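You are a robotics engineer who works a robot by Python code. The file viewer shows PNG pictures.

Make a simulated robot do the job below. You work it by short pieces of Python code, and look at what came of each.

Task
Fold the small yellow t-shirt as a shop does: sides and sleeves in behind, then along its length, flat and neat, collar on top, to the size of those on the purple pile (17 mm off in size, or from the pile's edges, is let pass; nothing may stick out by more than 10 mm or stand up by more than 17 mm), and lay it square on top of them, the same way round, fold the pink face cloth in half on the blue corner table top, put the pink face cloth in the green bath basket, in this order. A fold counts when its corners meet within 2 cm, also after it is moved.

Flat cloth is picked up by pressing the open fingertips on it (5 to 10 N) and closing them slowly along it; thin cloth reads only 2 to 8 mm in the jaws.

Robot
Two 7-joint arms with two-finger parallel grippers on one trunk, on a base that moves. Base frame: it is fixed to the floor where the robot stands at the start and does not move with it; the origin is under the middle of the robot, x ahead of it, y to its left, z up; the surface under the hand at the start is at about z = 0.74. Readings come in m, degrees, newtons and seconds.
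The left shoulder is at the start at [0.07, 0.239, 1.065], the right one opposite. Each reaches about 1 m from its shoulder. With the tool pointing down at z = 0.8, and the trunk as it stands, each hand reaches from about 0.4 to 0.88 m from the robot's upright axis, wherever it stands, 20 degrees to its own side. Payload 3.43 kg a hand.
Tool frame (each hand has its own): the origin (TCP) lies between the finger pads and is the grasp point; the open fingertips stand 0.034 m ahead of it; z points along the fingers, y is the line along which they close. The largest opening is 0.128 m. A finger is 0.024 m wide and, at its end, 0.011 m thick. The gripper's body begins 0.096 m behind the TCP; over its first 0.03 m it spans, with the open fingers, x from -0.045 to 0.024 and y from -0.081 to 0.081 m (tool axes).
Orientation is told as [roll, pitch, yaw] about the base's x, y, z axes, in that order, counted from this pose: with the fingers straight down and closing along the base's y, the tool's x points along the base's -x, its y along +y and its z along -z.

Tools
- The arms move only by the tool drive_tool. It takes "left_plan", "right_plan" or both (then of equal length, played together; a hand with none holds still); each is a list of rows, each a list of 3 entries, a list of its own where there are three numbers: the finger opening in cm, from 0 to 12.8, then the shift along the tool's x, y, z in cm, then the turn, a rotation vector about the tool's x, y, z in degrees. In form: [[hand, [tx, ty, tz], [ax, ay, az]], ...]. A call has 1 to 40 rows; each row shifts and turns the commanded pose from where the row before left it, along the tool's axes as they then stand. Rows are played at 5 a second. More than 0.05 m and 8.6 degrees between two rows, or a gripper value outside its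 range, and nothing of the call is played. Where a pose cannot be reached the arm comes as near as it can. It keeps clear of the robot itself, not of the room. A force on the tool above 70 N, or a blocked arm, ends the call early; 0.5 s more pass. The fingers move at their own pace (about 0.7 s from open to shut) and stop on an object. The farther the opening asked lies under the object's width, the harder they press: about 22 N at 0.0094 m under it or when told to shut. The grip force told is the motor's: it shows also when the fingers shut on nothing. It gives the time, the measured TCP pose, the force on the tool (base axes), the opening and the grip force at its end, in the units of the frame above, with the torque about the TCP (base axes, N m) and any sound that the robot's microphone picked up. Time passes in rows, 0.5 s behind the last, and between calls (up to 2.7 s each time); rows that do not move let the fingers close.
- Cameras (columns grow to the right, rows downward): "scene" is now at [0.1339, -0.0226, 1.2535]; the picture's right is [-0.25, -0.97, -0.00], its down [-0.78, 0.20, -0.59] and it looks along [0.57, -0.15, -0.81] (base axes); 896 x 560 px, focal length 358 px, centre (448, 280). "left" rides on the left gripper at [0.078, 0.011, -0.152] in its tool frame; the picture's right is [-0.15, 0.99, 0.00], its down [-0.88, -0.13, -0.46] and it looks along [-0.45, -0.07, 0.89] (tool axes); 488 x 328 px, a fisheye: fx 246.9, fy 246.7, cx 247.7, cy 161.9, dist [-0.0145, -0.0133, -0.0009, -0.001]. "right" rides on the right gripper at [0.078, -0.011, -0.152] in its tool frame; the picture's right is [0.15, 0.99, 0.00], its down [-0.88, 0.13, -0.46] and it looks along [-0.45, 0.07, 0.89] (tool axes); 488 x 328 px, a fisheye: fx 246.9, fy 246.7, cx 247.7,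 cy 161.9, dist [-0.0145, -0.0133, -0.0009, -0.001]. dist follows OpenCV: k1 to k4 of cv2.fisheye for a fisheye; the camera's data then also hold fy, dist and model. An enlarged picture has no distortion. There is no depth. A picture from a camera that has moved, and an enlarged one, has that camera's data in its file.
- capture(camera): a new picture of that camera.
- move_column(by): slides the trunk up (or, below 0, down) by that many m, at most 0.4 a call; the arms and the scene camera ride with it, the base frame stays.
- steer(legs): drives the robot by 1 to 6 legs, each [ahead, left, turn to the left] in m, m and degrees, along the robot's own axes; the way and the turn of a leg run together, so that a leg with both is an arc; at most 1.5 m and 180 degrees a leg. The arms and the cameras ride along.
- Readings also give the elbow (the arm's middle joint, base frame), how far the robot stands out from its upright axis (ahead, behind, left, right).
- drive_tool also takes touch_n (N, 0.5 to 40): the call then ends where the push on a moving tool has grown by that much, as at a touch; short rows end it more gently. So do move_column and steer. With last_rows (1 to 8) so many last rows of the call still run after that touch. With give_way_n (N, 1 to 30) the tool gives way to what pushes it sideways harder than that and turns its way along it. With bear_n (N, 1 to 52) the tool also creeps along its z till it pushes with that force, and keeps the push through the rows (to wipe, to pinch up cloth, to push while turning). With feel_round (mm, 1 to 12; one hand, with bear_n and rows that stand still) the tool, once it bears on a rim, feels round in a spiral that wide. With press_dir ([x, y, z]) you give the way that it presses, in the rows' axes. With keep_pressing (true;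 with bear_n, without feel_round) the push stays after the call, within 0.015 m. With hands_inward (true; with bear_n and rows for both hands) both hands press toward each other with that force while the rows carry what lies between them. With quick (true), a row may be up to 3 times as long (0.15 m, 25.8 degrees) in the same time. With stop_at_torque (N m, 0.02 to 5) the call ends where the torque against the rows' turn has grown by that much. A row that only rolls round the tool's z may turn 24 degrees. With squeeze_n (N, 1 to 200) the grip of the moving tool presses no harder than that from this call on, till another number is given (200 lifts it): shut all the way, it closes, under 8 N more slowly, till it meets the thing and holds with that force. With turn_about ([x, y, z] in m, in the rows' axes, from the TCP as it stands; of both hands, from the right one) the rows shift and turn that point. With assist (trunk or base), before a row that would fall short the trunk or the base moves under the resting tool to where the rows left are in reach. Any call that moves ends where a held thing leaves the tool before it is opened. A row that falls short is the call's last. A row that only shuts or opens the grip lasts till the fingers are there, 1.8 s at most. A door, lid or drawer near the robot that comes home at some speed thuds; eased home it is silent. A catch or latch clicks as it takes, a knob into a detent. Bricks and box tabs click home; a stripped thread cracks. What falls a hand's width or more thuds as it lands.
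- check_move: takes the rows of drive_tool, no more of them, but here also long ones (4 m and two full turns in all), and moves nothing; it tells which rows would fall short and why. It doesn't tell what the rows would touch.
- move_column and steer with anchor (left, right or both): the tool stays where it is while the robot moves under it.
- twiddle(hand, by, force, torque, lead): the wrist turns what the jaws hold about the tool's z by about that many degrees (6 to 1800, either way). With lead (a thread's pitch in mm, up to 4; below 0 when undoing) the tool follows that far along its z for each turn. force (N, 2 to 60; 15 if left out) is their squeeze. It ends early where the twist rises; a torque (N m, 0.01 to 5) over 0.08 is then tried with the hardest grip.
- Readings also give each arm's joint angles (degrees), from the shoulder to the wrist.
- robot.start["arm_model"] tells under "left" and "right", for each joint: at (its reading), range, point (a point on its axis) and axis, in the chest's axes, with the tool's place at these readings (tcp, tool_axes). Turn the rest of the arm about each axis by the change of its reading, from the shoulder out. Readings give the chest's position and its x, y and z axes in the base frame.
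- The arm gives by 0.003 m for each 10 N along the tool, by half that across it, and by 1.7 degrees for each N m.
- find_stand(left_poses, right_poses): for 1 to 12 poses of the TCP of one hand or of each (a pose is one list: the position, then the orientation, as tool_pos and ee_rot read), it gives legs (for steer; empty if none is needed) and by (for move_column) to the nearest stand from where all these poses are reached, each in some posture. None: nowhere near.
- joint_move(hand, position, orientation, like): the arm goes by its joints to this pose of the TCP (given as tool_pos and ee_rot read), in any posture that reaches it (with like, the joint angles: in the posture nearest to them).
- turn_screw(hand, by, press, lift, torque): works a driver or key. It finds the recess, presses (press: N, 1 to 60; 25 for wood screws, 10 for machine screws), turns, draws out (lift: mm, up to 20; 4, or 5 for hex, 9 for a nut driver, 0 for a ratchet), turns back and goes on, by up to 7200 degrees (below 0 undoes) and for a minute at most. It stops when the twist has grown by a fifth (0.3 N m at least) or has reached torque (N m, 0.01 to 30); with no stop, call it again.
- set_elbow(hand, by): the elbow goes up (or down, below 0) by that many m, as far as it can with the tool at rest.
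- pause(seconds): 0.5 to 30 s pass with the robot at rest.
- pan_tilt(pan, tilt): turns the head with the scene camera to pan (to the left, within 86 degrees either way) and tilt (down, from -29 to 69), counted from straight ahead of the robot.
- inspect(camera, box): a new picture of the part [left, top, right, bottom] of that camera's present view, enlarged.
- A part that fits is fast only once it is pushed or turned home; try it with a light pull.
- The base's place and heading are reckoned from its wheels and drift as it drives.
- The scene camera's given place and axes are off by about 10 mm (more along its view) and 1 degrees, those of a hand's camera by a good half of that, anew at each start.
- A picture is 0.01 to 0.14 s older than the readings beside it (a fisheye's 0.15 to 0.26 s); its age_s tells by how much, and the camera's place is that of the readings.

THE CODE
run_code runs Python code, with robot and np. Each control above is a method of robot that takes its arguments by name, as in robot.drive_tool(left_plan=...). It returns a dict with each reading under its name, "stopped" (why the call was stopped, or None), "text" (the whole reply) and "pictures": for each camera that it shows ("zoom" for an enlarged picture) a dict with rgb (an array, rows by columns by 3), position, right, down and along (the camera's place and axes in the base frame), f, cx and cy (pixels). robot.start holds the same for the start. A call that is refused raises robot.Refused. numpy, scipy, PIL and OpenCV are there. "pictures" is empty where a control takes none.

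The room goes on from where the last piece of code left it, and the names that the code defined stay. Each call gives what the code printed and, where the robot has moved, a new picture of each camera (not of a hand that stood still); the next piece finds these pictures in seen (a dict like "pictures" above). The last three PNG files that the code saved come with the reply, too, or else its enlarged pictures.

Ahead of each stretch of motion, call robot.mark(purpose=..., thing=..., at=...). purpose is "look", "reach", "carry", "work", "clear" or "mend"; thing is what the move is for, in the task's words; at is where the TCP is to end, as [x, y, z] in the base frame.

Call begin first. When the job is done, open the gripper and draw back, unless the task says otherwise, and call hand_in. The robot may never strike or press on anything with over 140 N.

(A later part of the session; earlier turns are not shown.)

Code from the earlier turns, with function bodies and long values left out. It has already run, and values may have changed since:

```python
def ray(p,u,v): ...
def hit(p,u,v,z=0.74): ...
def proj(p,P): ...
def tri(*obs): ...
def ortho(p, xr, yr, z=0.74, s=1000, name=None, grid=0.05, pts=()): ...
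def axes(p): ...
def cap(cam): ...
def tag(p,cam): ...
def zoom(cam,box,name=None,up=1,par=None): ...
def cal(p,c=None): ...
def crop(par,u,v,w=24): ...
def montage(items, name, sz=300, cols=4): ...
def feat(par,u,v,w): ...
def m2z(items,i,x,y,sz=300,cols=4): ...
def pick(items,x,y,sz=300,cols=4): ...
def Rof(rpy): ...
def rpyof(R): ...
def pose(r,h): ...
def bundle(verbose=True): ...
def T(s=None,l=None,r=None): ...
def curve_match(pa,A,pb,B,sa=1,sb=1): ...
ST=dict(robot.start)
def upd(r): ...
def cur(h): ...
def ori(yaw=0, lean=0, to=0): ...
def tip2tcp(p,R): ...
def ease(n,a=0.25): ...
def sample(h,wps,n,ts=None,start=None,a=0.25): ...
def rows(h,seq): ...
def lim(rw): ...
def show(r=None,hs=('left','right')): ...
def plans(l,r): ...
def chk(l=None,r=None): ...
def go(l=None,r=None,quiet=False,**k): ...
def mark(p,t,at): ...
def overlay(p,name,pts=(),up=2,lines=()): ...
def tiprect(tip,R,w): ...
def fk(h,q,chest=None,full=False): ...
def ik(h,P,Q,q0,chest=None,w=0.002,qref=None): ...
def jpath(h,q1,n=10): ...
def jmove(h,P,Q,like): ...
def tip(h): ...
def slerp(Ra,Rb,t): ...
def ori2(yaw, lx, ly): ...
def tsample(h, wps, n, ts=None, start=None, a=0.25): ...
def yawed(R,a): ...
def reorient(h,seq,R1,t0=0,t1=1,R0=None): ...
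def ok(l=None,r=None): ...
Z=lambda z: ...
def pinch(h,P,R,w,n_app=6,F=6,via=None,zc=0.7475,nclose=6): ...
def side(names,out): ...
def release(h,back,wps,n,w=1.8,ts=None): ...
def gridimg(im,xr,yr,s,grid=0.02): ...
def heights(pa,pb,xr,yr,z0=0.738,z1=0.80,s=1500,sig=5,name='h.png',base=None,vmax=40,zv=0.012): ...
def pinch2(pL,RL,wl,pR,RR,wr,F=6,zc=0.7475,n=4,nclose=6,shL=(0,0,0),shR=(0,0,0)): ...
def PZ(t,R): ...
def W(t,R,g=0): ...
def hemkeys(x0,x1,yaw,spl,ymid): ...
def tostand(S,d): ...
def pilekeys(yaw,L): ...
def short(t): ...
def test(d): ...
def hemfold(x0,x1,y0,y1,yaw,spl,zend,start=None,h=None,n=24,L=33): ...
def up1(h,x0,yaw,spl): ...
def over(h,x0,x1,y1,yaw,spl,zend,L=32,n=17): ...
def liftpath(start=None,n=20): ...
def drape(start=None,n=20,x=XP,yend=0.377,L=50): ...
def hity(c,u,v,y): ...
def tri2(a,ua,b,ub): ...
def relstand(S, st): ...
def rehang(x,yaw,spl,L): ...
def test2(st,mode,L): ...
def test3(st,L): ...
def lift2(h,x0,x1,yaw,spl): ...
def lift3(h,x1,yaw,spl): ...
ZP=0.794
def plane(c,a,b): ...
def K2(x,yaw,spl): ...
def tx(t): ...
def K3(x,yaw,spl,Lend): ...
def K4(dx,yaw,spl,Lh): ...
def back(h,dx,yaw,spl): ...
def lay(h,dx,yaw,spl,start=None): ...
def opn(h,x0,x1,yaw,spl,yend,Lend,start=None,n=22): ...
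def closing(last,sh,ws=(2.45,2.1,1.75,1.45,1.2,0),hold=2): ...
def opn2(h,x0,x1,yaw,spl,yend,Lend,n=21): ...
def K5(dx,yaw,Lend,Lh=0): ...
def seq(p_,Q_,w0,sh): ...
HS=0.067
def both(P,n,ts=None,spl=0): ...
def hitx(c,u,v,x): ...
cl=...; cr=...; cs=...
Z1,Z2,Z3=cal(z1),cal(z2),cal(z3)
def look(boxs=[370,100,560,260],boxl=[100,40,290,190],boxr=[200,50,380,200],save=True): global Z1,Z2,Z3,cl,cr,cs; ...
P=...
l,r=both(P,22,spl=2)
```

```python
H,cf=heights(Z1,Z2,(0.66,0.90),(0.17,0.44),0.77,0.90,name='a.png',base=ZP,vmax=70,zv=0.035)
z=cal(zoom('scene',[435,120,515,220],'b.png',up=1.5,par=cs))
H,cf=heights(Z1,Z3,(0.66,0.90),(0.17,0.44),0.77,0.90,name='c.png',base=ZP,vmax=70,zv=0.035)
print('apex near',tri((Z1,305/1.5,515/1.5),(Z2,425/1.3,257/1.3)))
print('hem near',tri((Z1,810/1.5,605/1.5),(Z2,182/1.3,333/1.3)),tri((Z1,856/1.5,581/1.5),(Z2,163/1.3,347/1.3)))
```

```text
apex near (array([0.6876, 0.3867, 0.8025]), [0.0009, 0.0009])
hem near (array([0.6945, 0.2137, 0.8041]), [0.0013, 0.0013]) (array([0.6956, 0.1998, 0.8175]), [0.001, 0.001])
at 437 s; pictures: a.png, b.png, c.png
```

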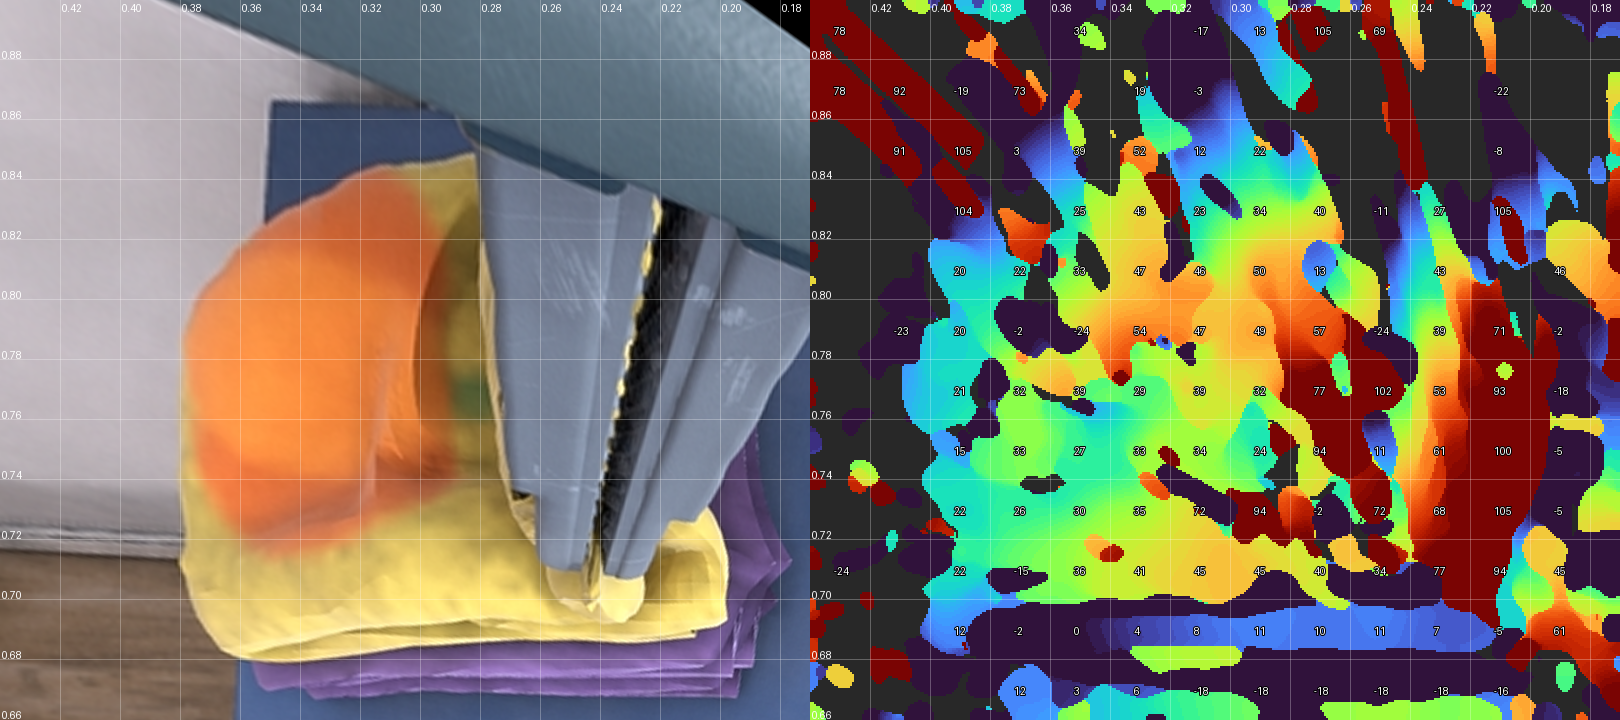

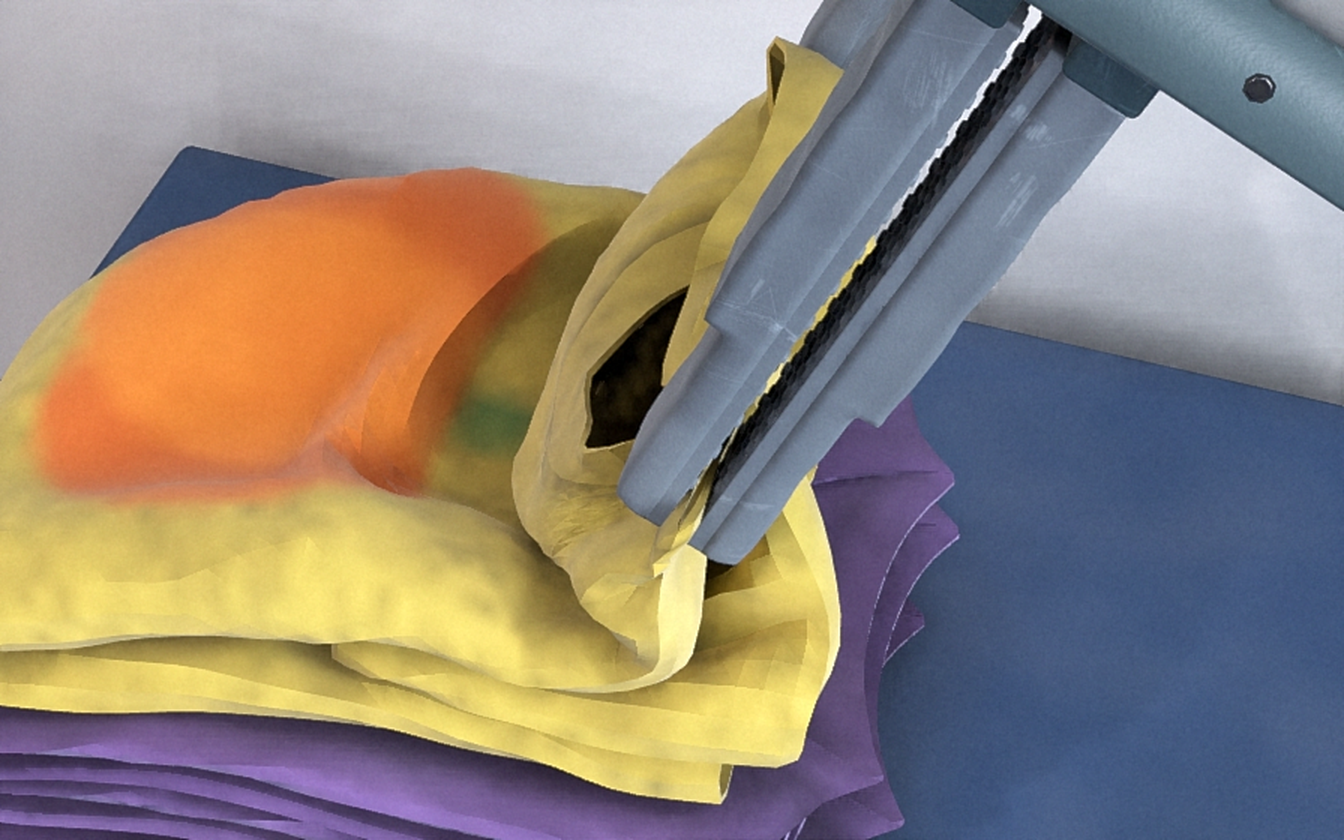

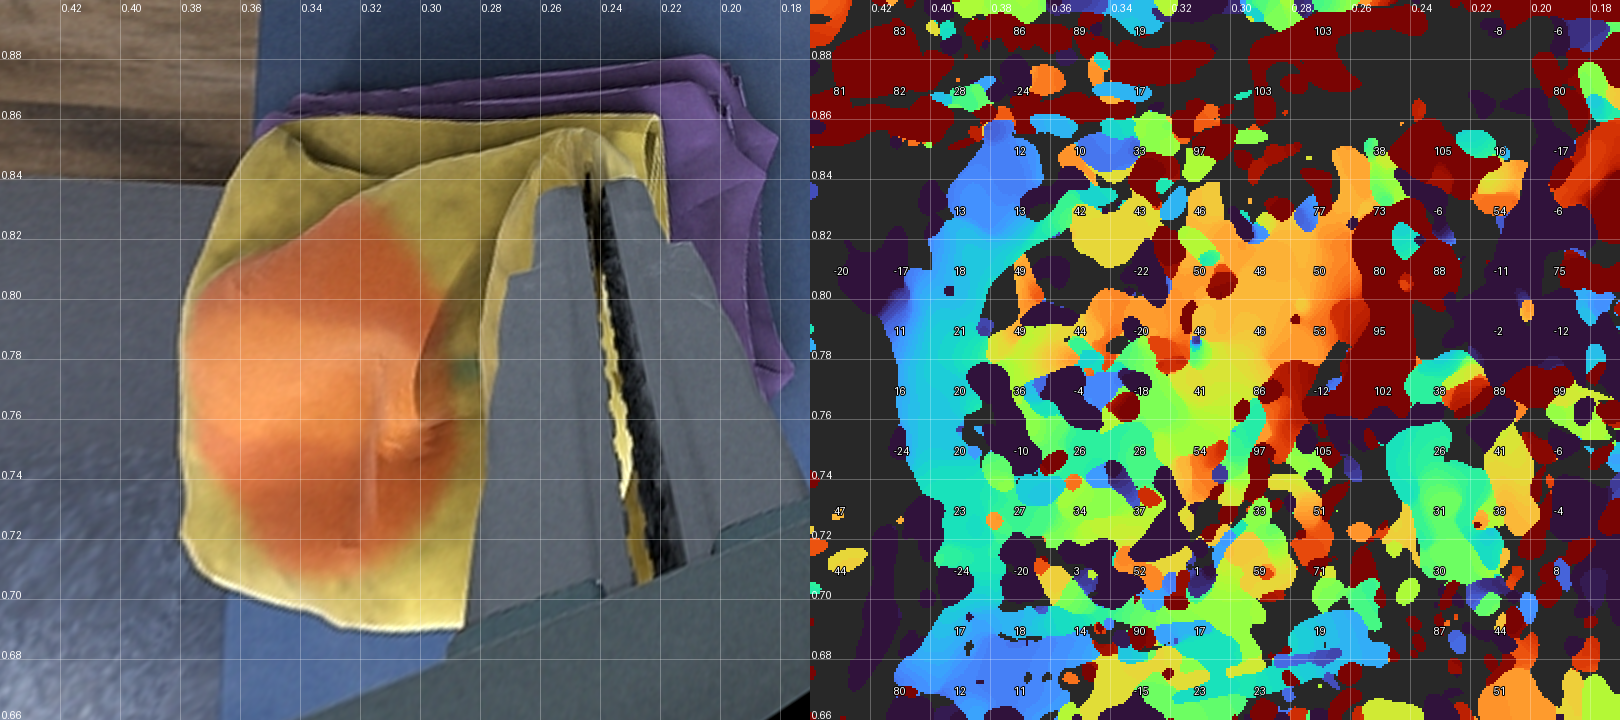

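```python
for X in (0.80,0.82,0.84): print('far collar tip',X,hitx(z,778/1.5,40/1.5,X))
E=np.array([hitx(Z1,u/1.5,v/1.5,0.69) for u,v in [(810,605),(700,585),(560,555),(400,550),(320,540),(300,510),(330,505),(450,505),(560,505),(650,525),(740,535),(785,520),(795,460)]])
print(E.round(3),np.cumsum(np.linalg.norm(np.diff(E,axis=0),axis=1)).round(3))
print(tip('left'),tip('right'))
for a in (30,40,50,60):
    l,r=both([(0.773,0.21,0.845,a)],8,spl=2);print(a);ok(l,r)
```

```text
far collar tip 0.8 [0.8    0.236  0.9033]
far collar tip 0.82 [0.82   0.2396 0.8909]
far collar tip 0.84 [0.84   0.2431 0.8785]
[[0.69  0.212 0.808]
 [0.69  0.248 0.807]
 [0.69  0.296 0.806]
 [0.69  0.354 0.793]
 [0.69  0.384 0.789]
 [0.69  0.389 0.801]
 [0.69  0.378 0.806]
 [0.69  0.334 0.818]
 [0.69  0.296 0.828]
 [0.69  0.266 0.828]
 [0.69  0.236 0.831]
 [0.69  0.222 0.841]
 [0.69  0.221 0.865]] [0.037 0.085 0.144 0.174 0.187 0.2   0.245 0.285 0.315 0.345 0.362 0.385]
[0.7067 0.2282 0.8672] [0.8401 0.2278 0.8671]
30
{'left_plan': (np.float64(0.48), np.float64(0.78)), 'right_plan': (np.float64(0.48), np.float64(0.81))} left hand would fall short: row 5, 6, 7 (row 5: joint 2, 6 at its end (1 is at the shoulder); short by 0.004 m and 1.0 degrees; no clear posture reaches the last pose from here; it does with the base -0.071 m ahead and -0.071 to the left; it does with the tool turned by [-15.0, 0.0, 0.0] degrees about the base axes; with assist the robot looks for a place from which the rows are in reach)
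40
{'left_plan': (np.float64(0.57), np.float64(2.3)), 'right_plan': (np.float64(0.57), np.float64(2.34))} left hand would fall short: row 3, 4, 5, 6, 7 (row 3: joint 2, 6 at its end (1 is at the shoulder); short by 0.004 m and 2.0 degrees; no clear posture reaches the last pose from here; it does with the base -0.071 m ahead and -0.071 to the left; it does with the tool turned by [-11.0, -8.0, -7.0] degrees about the base axes; with assist the robot looks for a place from which the rows are in reach)
50
{'left_plan': (np.float64(0.66), np.float64(3.83)), 'right_plan': (np.float64(0.66), np.float64(3.86))} left hand would fall short: row 3, 4, 5, 6, 7 (row 3: joint 2, 6 at its end (1 is at the shoulder); short by 0.006 m and 3.0 degrees; no clear posture reaches the last pose from here; it does with the base 0.0 m ahead and -0.1 to the left; it does with the tool turned by [-30.0, 0.0, 0.0] degrees about the base axes; with assist the robot looks for a place from which the rows are in reach)
60
{'left_plan': (np.float64(0.76), np.float64(5.36)), 'right_plan': (np.float64(0.75), np.float64(5.39))} left hand would fall short: row 2, 3, 4, 5, 6, 7, 8 (row 2: joint 2, 6 at its end (1 is at the shoulder); short by 0.004 m and 2.0 degrees; no clear posture reaches the last pose from here; it does with the base 0.0 m ahead and -0.2 to the left; it does with the tool turned by [-21.0, -11.0, -19.0] degrees about the base axes; with assist the robot looks for a place from which the rows are in reach)
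at 437 s; pictures: scene
```

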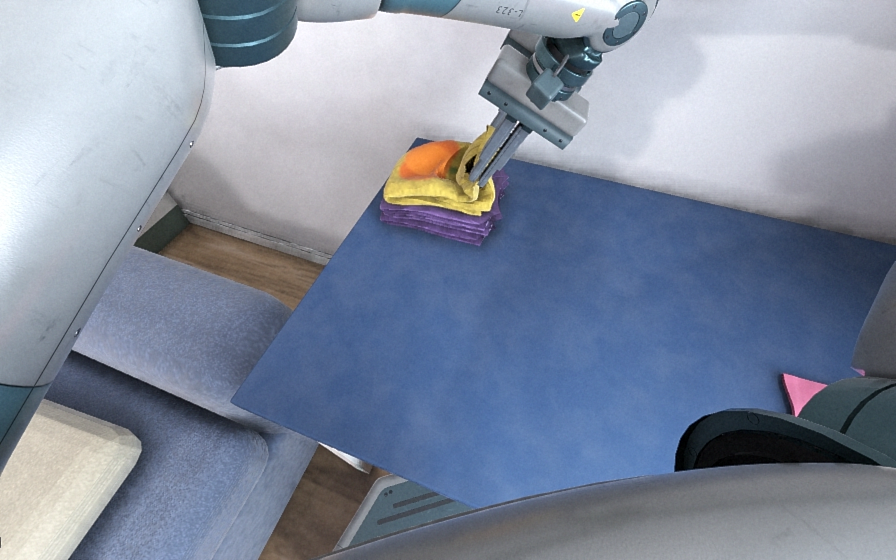

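```python
HS0=HS
P=[(0.774,0.275,0.925,25),(0.774,0.38,0.985,20),(0.775,0.309,0.955,30),(0.776,0.266,0.908,42),(0.776,0.24,0.868,55),(0.776,0.207,0.84,68),(0.776,0.17,0.85,68)]
l,r=both(P,30,spl=2)
def chk(l,r,st):
    o=robot.check_move(**plans(relstand(l,st) if l else None,relstand(r,st) if r else None));return tx(o['text'])
for st in [(0.12,-0.02,25),(0.12,-0.06,25),(0.12,-0.10,25),(0.12,-0.06,15),(0.12,-0.10,35),(0.12,-0.14,30),(0.12,-0.14,20),(0.10,-0.02,10),(0.10,-0.18,30)]:
    try: print(st,chk(l,r,st)[:330])
    except Exception as e: print(st,'ERR',e)
```

```text
(0.12, -0.02, 25) left hand would fall short: row 25, 26, 27, 28, 29, 30 (row 25: joint 2, 6 at its end (1 is at the shoulder); short by 0.009 m and 2.0 degrees
(0.12, -0.06, 25) left hand would fall short: row 27, 28, 29, 30 (row 27: joint 2, 6 at its end (1 is at the shoulder); short by 0.011 m and 0.0 degrees | right hand would fall short: row 11, 12 (row 11: the arm is stretched; short by 0.009 m and 1.0 degrees
(0.12, -0.1, 25) right hand would fall short: row 10, 11, 12, 13 (row 10: the arm is stretched; short by 0.026 m and 1.0 degrees
(0.12, -0.06, 15) right hand would fall short: row 9, 10, 11, 12, 13, 14 (row 9: the arm is stretched; short by 0.023 m and 1.0 degrees
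(0.12, -0.1, 35) left hand would fall short: row 25, 26, 27, 28, 29, 30 (row 25: joint 2, 6 at its end (1 is at the shoulder); short by 0.013 m and 3.0 degrees
(0.12, -0.14, 30) right hand would fall short: row 9, 10, 11, 12, 13 (row 9: the arm is stretched; short by 0.008 m and 0.0 degrees
(0.12, -0.14, 20) right hand would fall short: row 7, 8, 9, 10, 11, 12, 13, 14, 15 (row 7: the arm is stretched; short by 0.009 m and 0.0 degrees
(0.1, -0.02, 10) right hand would fall short: row 8, 9, 10, 11, 12, 13, 14 (row 8: joint 2 at its end (1 is at the shoulder); short by 0.012 m and 0.0 degrees
(0.1, -0.18, 30) right hand would fall short: row 7, 8, 9, 10, 11, 12, 13, 14, 15 (row 7: the arm is stretched; short by 0.006 m and 0.0 degrees
at 437 s; pictures: scene
```

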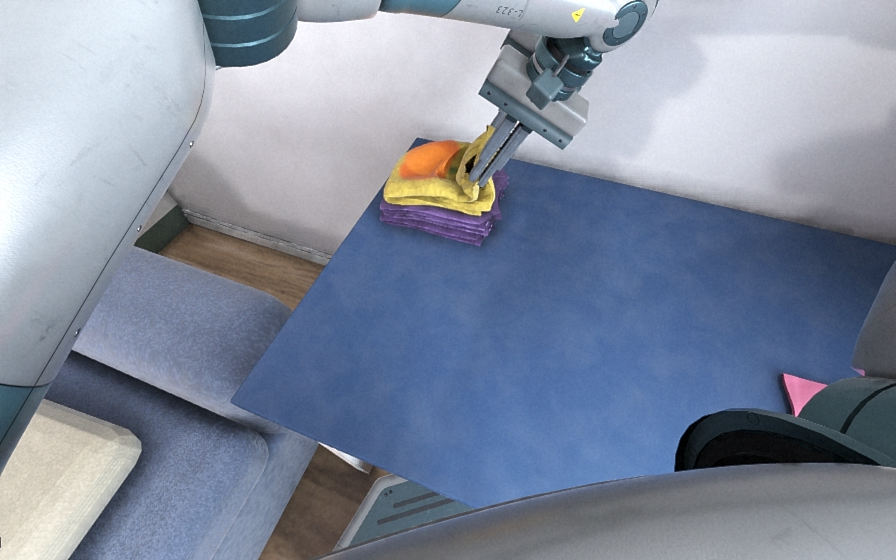

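```python
P=[(0.774,0.272,0.925,23),(0.774,0.335,0.972,17),(0.774,0.388,0.985,12),(0.775,0.36,0.982,15),(0.776,0.311,0.952,21),(0.777,0.27,0.906,24),(0.777,0.249,0.866,25)]
l,r=both(P,22,ts=[0.15,0.31,0.47,0.58,0.72,0.87,1.0],spl=2)
if ok(l,r):
    mark('work','small yellow t-shirt',l[-1][0])
    o=go(l,r)
    look(boxs=[360,100,550,260],boxl=[130,20,400,230],boxr=[90,20,360,230])
```

```text
{'left_plan': (np.float64(3.04), np.float64(2.38)), 'right_plan': (np.float64(3.04), np.float64(2.38))} every row is in reach
left [0.7098, 0.2341, 0.8967] [25.3, 0.0, 0.1] w 0.0037 g 21.5 F [1.0, 0.1, 0.7] q [108.3, -20.5, -106.3, 68.8, -80.5, 96.2, -126.7]
right [0.8432, 0.234, 0.8973] [-25.0, 2.2, 179.0] w 0.0043 g 21.3 F [1.1, 1.4, 0.7] q [118.1, 46.4, -125.2, 98.4, -67.9, 49.2, 73.5]
t 441.8 chest [0.1379, 0.0913, 1.0666]
at 442 s; pictures: scene, right, left, a.png, b.png, c.png
```

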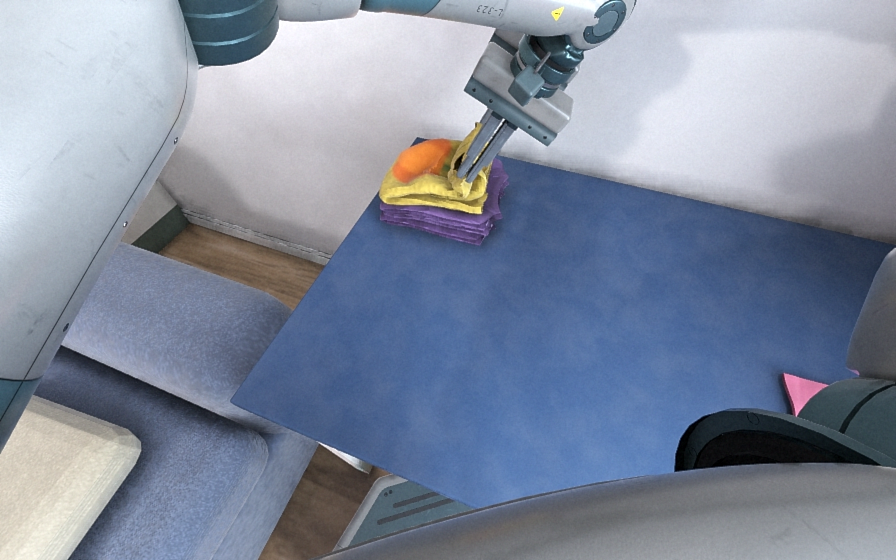

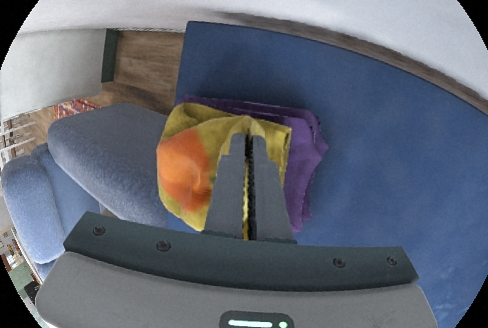

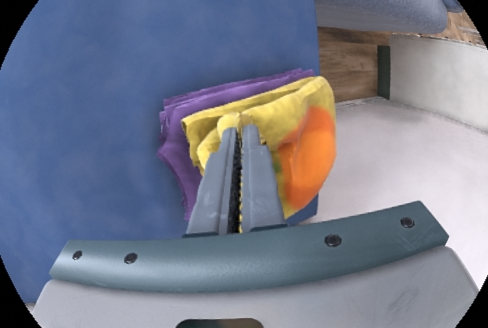

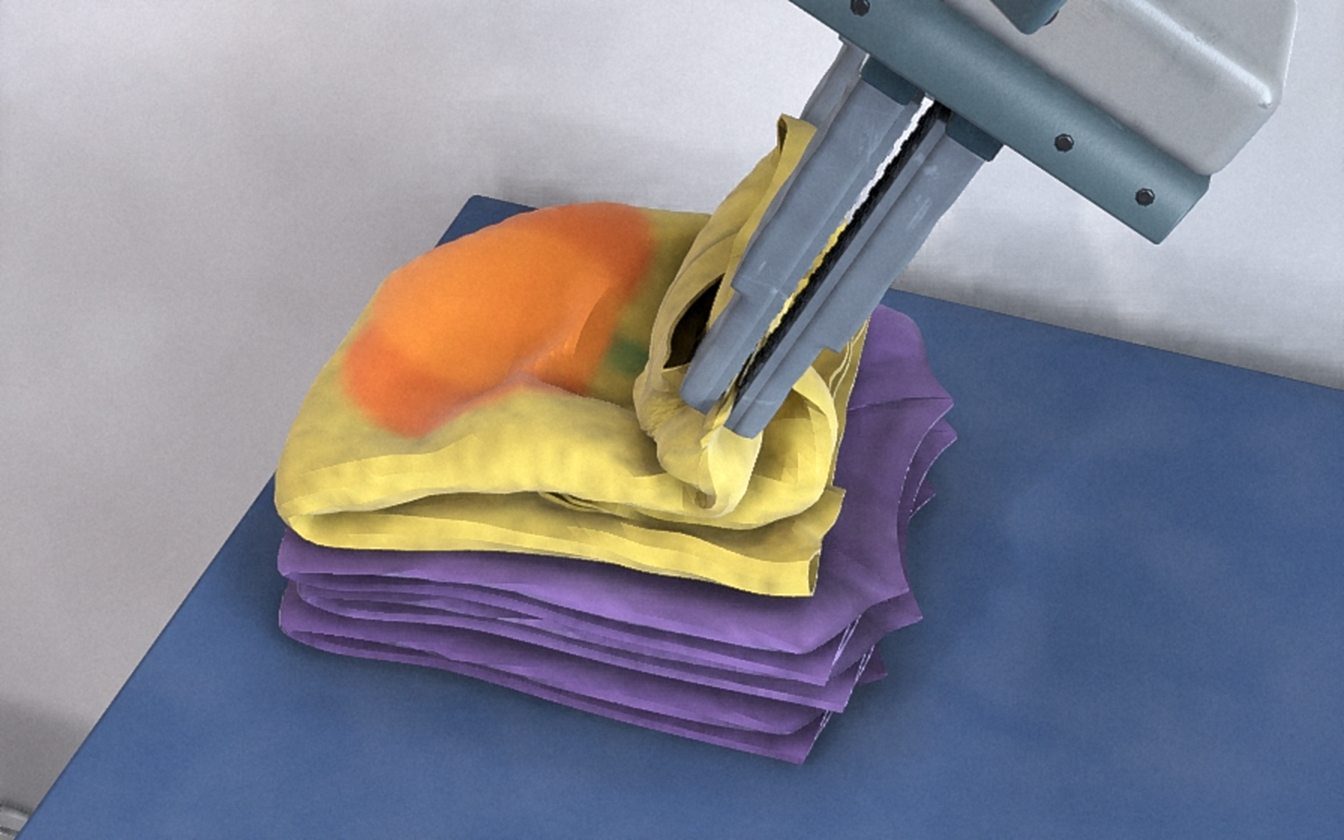

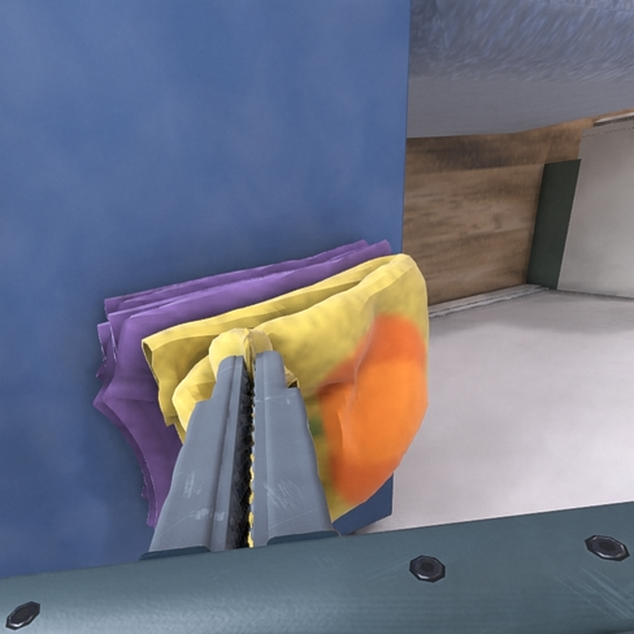

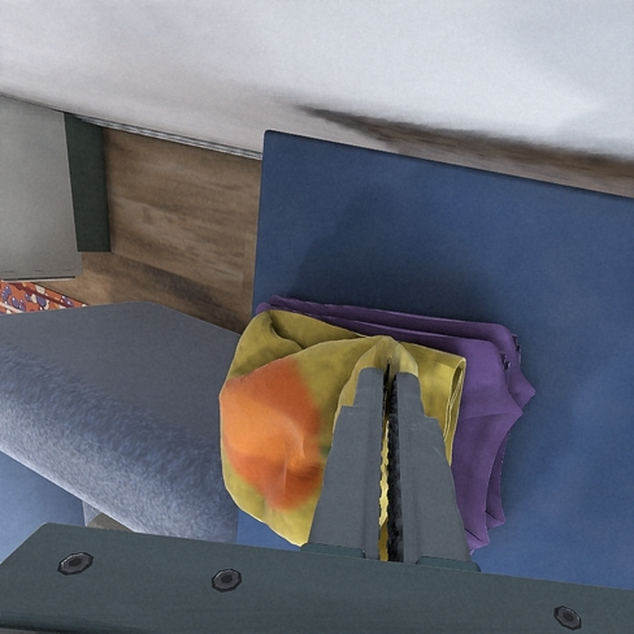

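```python
print('apex near',tri((Z1,285/1.5,512/1.5),(Z2,405/1.3,256/1.3)))
H,cf=heights(Z1,Z2,(0.66,0.90),(0.17,0.44),0.77,0.90,name='a.png',base=ZP,vmax=70,zv=0.015)
H,cf=heights(Z1,Z3,(0.66,0.90),(0.17,0.44),0.77,0.90,name='b.png',base=ZP,vmax=70,zv=0.015)
z=cal(zoom('scene',[435,120,515,220],'c.png',up=1.5,par=cs))
P=[(0.777,0.232,0.858,45),(0.777,0.207,0.842,68),(0.777,0.17,0.85,68)]
l,r=both(P,14,spl=2)
t0=[(cur('left')[0],cur('left')[1],0)];t1=[(cur('right')[0],cur('right')[1],0)]
for st in [(0.12,-0.07,20),(0.12,-0.10,25),(0.12,-0.10,18),(0.12,-0.05,12),(0.12,-0.13,22),(0.12,-0.13,15),(0.12,-0.17,20)]:
    try: print(st,chk(t0+l,t1+r,st)[:330])
    except Exception as e: print(st,'ERR',e)
```

```text
apex near (array([0.687 , 0.3936, 0.8007]), [0.0, 0.0])
(0.12, -0.07, 20) every row is in reach
(0.12, -0.1, 25) every row is in reach
(0.12, -0.1, 18) every row is in reach
(0.12, -0.05, 12) every row is in reach
(0.12, -0.13, 22) every row is in reach
(0.12, -0.13, 15) every row is in reach
(0.12, -0.17, 20) every row is in reach
at 442 s; pictures: scene, a.png, b.png, c.png
```

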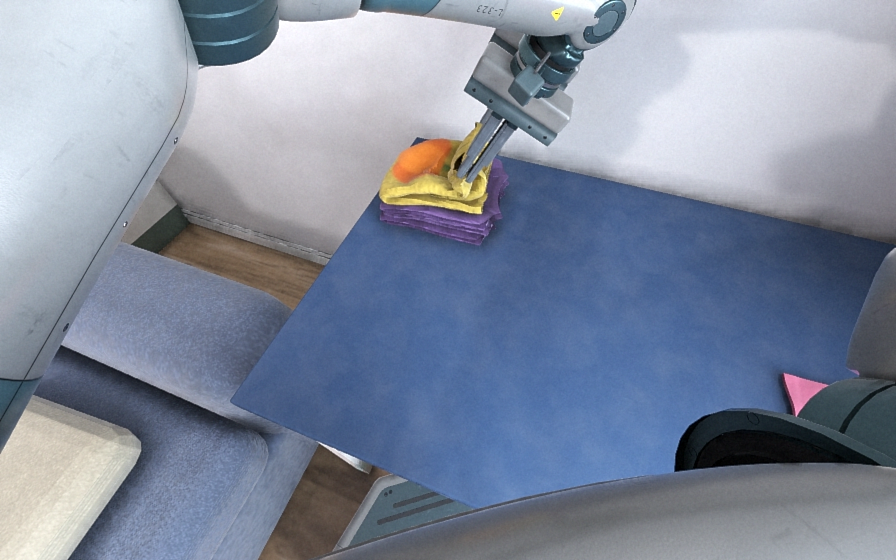

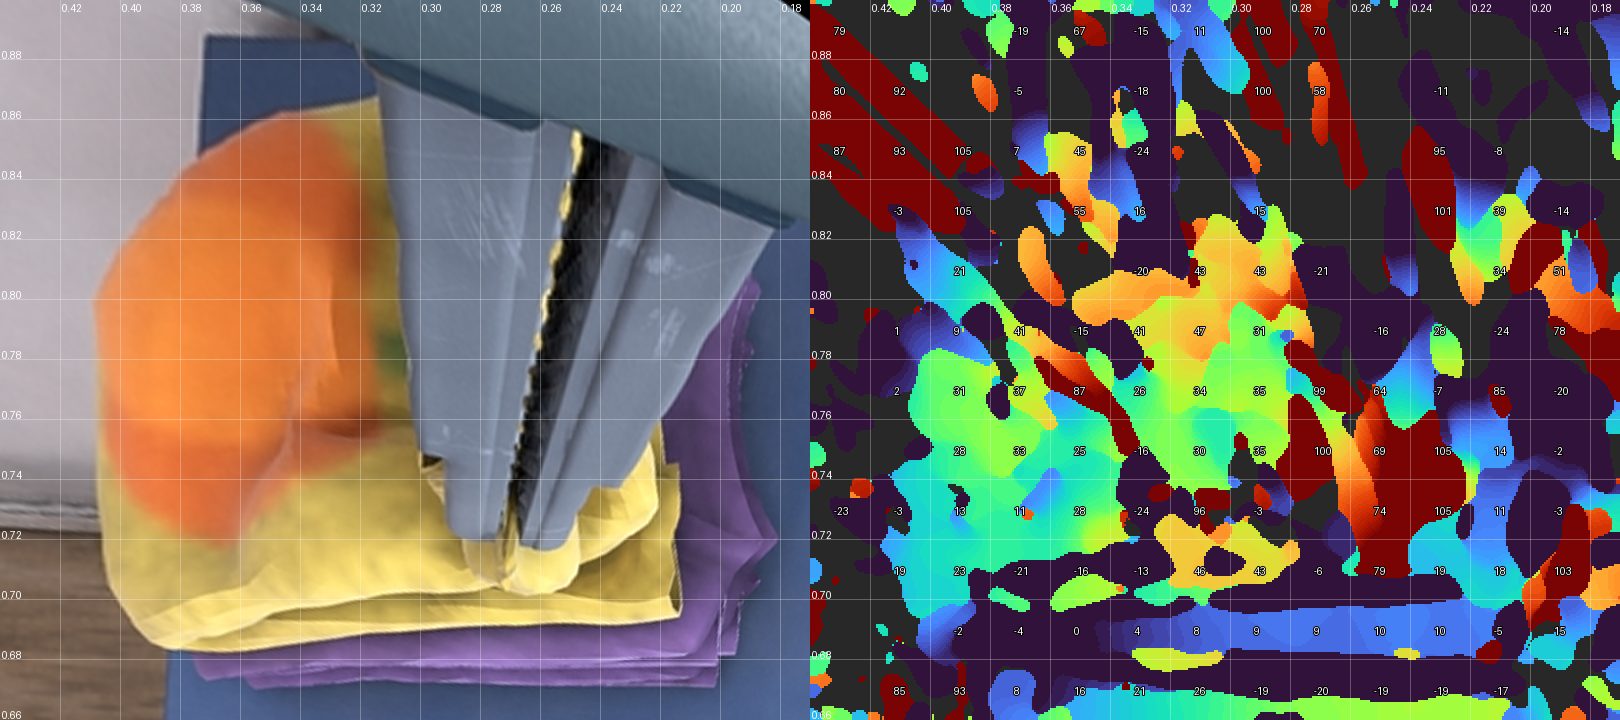

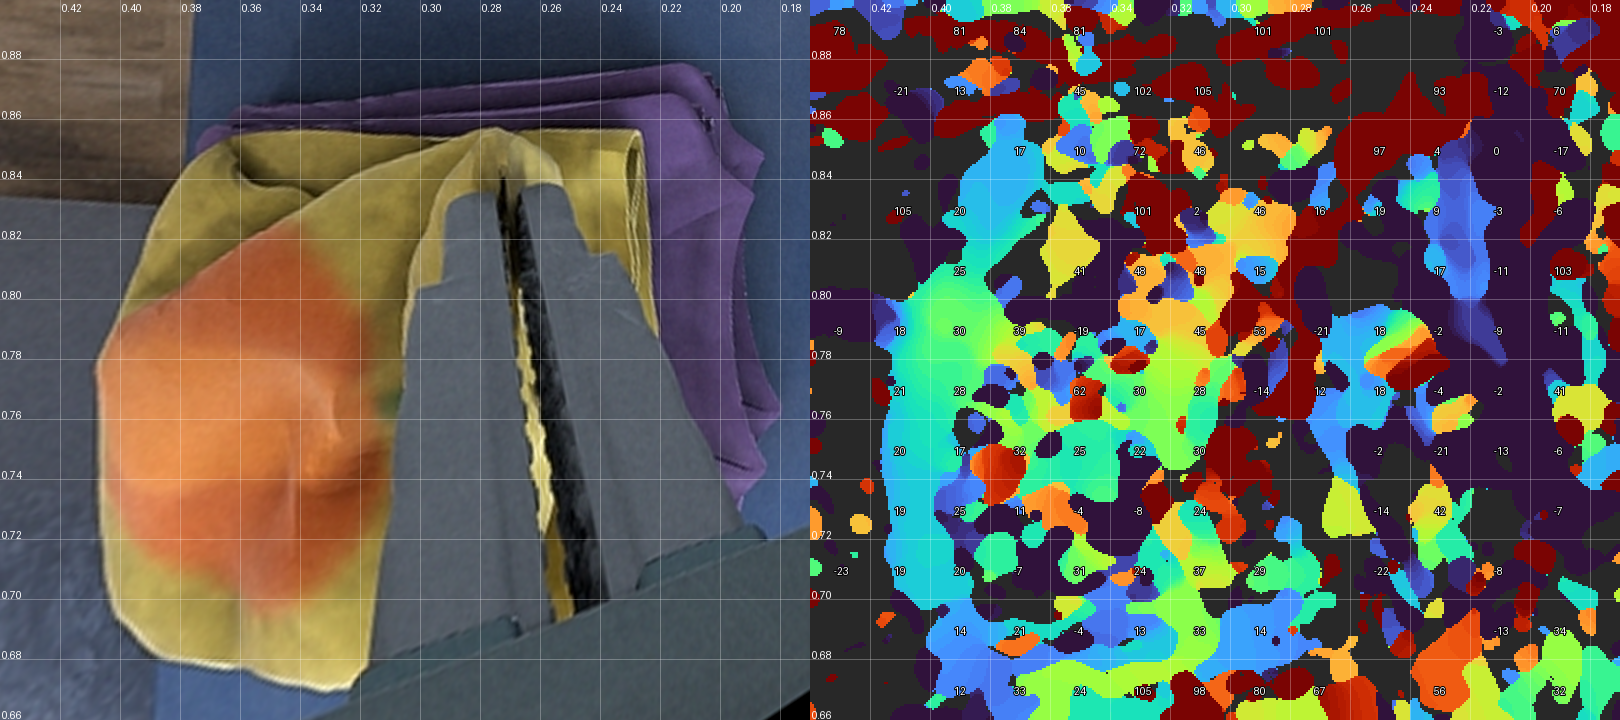

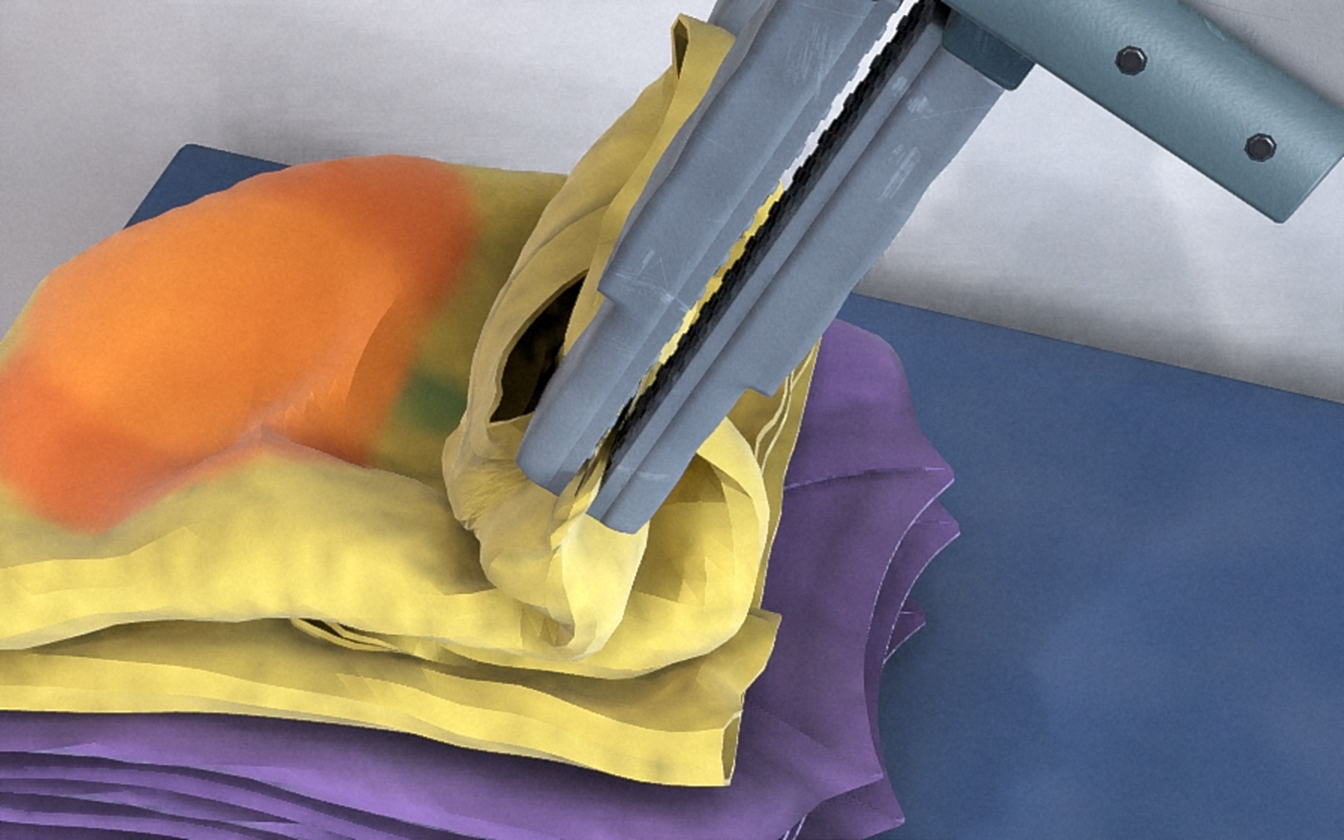

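```python
def leg(to):
    x0,y0,h0=ST['robot x, y, heading'];d=np.array([to[0]-x0,to[1]-y0]);hm=np.radians((h0+to[2])/2)
    return [round(float(d@[np.cos(hm),np.sin(hm)]),4),round(float(d@[-np.sin(hm),np.cos(hm)]),4),round(float(to[2]-h0),2)]
st=(0.112,-0.075,20)
print(chk(t0+l,t1+r,st),leg(st))
mark('work','small yellow t-shirt',cur('left')[0])
o=upd(robot.steer(legs=[leg(st)],anchor='both'));show(o);print(ST['robot x, y, heading'],tip('left'),tip('right'))
```

```text
every row is in reach [-0.0912, -0.1381, -11.8]
left [0.7109, 0.2328, 0.897] [25.1, 0.0, 0.0] w 0.0037 g 21.8 F [0.5, -0.8, 0.3] q [110.1, 9.5, -113.9, 84.7, -84.2, 91.7, -129.9]
right [0.8441, 0.2322, 0.8972] [-25.3, 2.3, 178.9] w 0.0043 g 22.2 F [1.4, 1.3, 0.5] q [103.8, 8.0, -112.5, 58.4, -58.1, 56.4, 62.6]
t 445.9 chest [0.1168, -0.0725, 1.0677]
[0.1114, -0.078, 19.8] [0.7109 0.2472 0.8662] [0.8456 0.2467 0.8665]
at 446 s; pictures: scene
```

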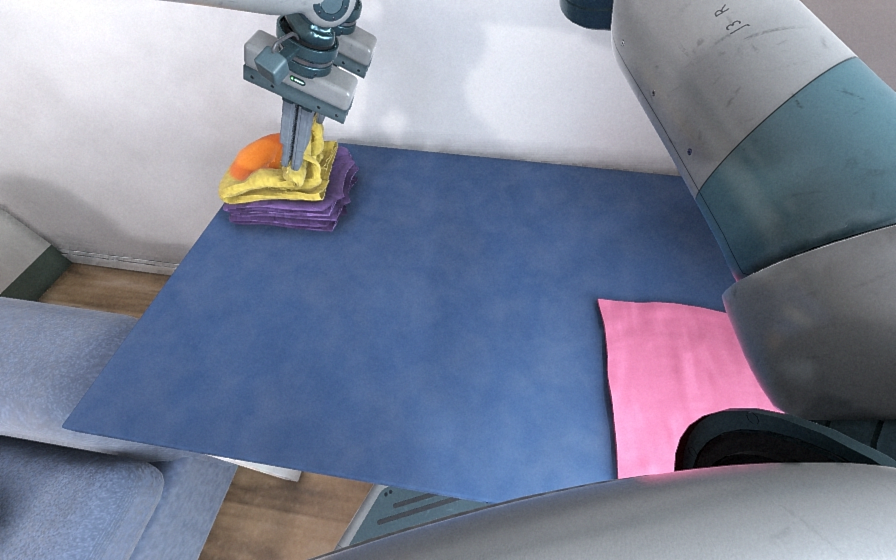

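```python
HS=0.070
P=[(0.776,0.234,0.860,45),(0.774,0.214,0.846,68)]
l,r=both(P,13,spl=2)
if ok(l,r):
    mark('work','small yellow t-shirt',l[-1][0])
    o=go(l,r)
    look(boxs=[205,95,395,255],boxl=[130,20,400,230],boxr=[90,20,360,230])
```

```text
{'left_plan': (np.float64(0.67), np.float64(4.03)), 'right_plan': (np.float64(0.67), np.float64(4.01))} every row is in reach
left [0.7042, 0.1815, 0.8586] [68.1, -0.1, 0.1] w 0.0037 g 21.8 F [2.3, 1.0, 0.7] q [104.0, -16.7, -132.4, 74.6, -93.4, 111.5, -118.6]
right [0.8433, 0.1809, 0.8592] [-68.1, 0.6, 178.2] w 0.0043 g 22.0 F [3.5, 2.8, 1.9] q [77.7, 31.9, -87.3, 80.1, -52.2, 25.0, 36.8]
t 449.0 chest [0.117, -0.0743, 1.0677]
at 449 s; pictures: scene, right, left, a.png, b.png, c.png
```

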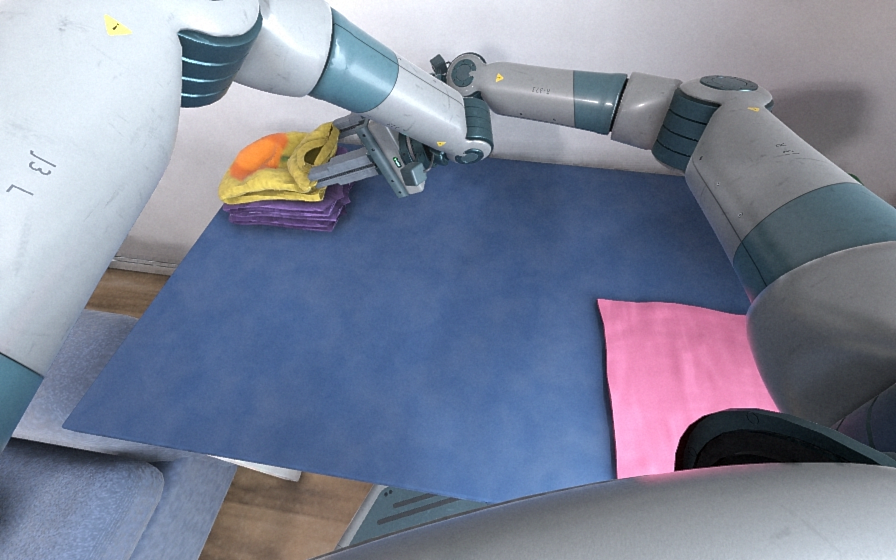

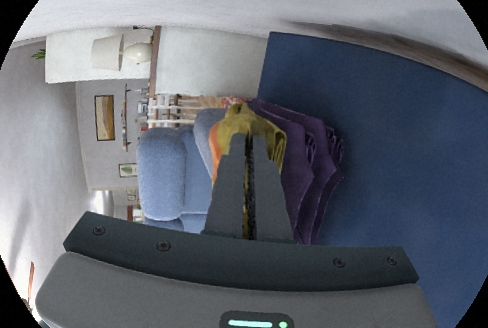

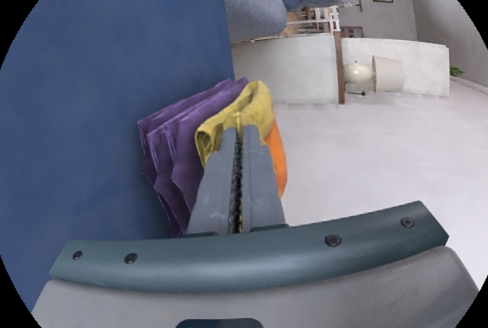

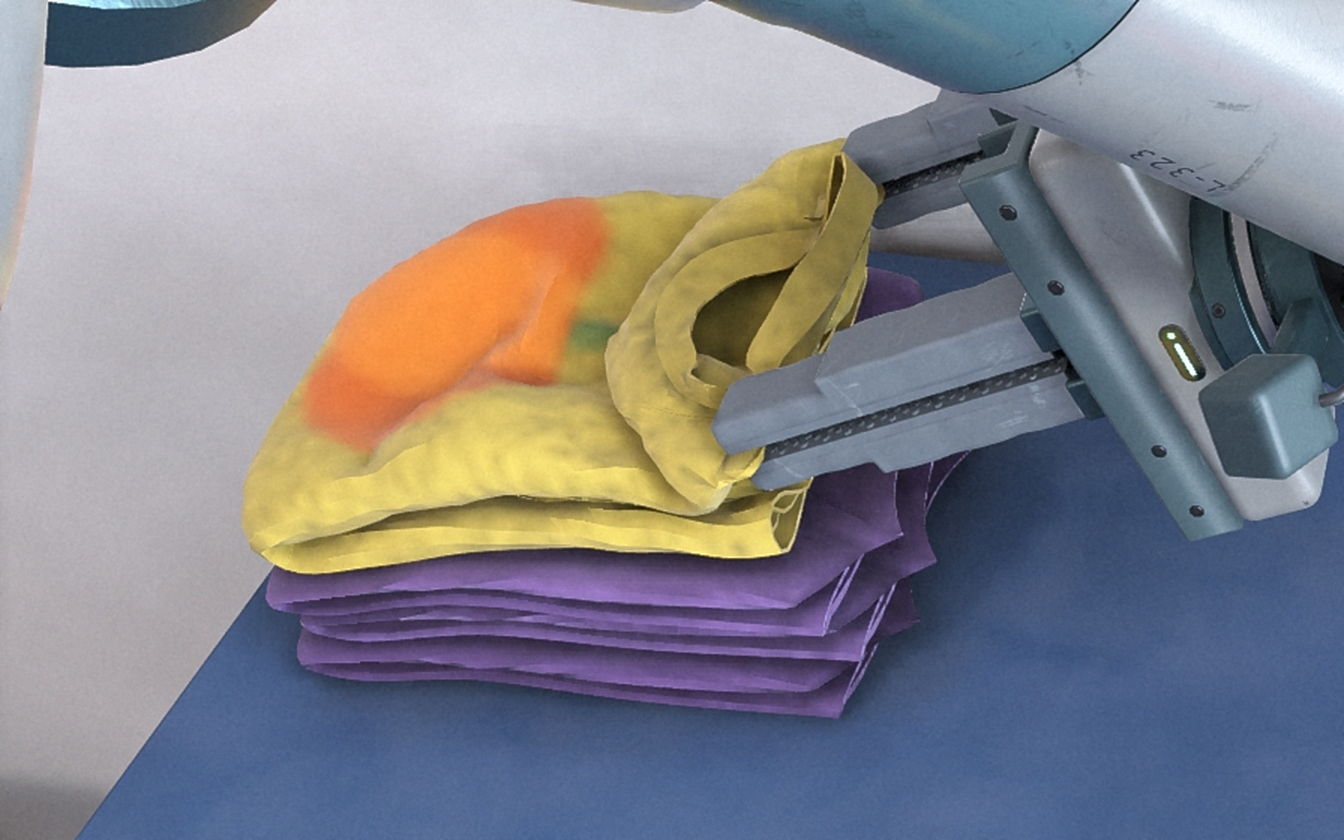

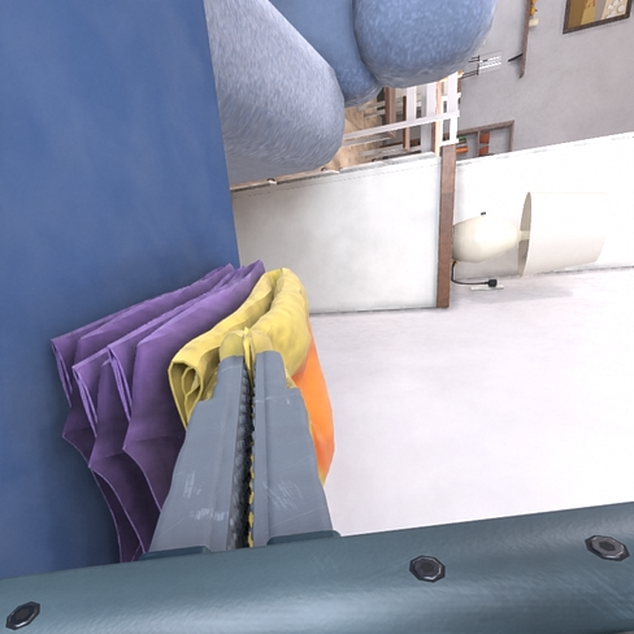

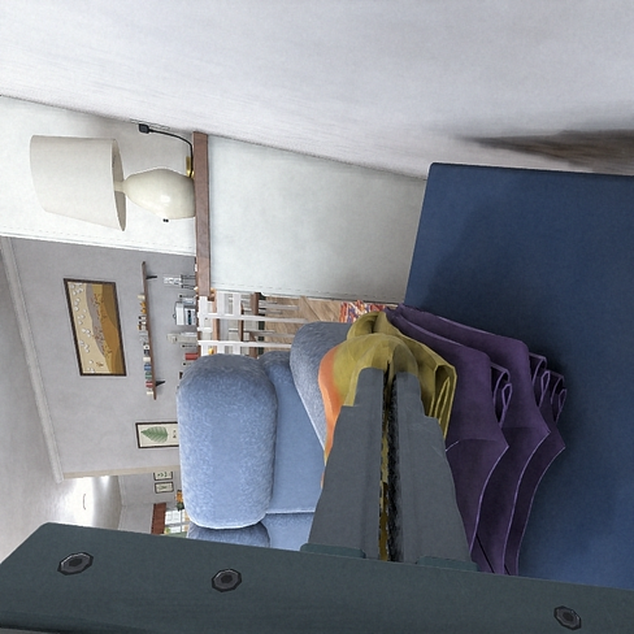

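```python
z=cal(zoom('scene',[265,112,355,208],'a.png',up=1.5,par=cs))
z2=cal(zoom('left',[185,70,300,190],'b.png',up=1.5,par=cl))
z3=cal(zoom('right',[200,85,300,180],'c.png',up=1.5,par=cr))
E=np.array([hitx(Z1,u/1.5,v/1.5,X) for u,v,X in [(785,552,.694),(600,550,.69),(400,568,.687),(275,570,.686),(258,548,.686),(350,530,.69),(440,505,.695),(520,495,.697),(600,503,.697),(690,516,.695),(720,505,.693),(755,480,.695)]])
print(E.round(3),np.cumsum(np.linalg.norm(np.diff(E,axis=0),axis=1)).round(3))
for nm,u,v,X in [('pleat crest',610,355,0.74),('pleat crest',650,280,0.78),('neck front',692,330,0.76),('collar far',838,152,0.82),('collar near',695,360,0.73)]:
    print(nm,hitx(Z1,u/1.5,v/1.5,X).round(3))
```

```text
[[0.694 0.208 0.807]
 [0.69  0.27  0.807]
 [0.687 0.343 0.795]
 [0.686 0.388 0.791]
 [0.686 0.389 0.801]
 [0.69  0.355 0.808]
 [0.695 0.322 0.817]
 [0.697 0.293 0.822]
 [0.697 0.267 0.821]
 [0.695 0.237 0.82 ]
 [0.693 0.223 0.827]
 [0.695 0.21  0.837]] [0.062 0.136 0.181 0.191 0.226 0.26  0.289 0.316 0.346 0.361 0.379]
pleat crest [0.74  0.269 0.846]
pleat crest [0.78  0.269 0.847]
neck front [0.76  0.249 0.843]
collar far [0.82  0.208 0.873]
collar near [0.73  0.235 0.854]
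at 449 s; pictures: a.png, b.png, c.png
```

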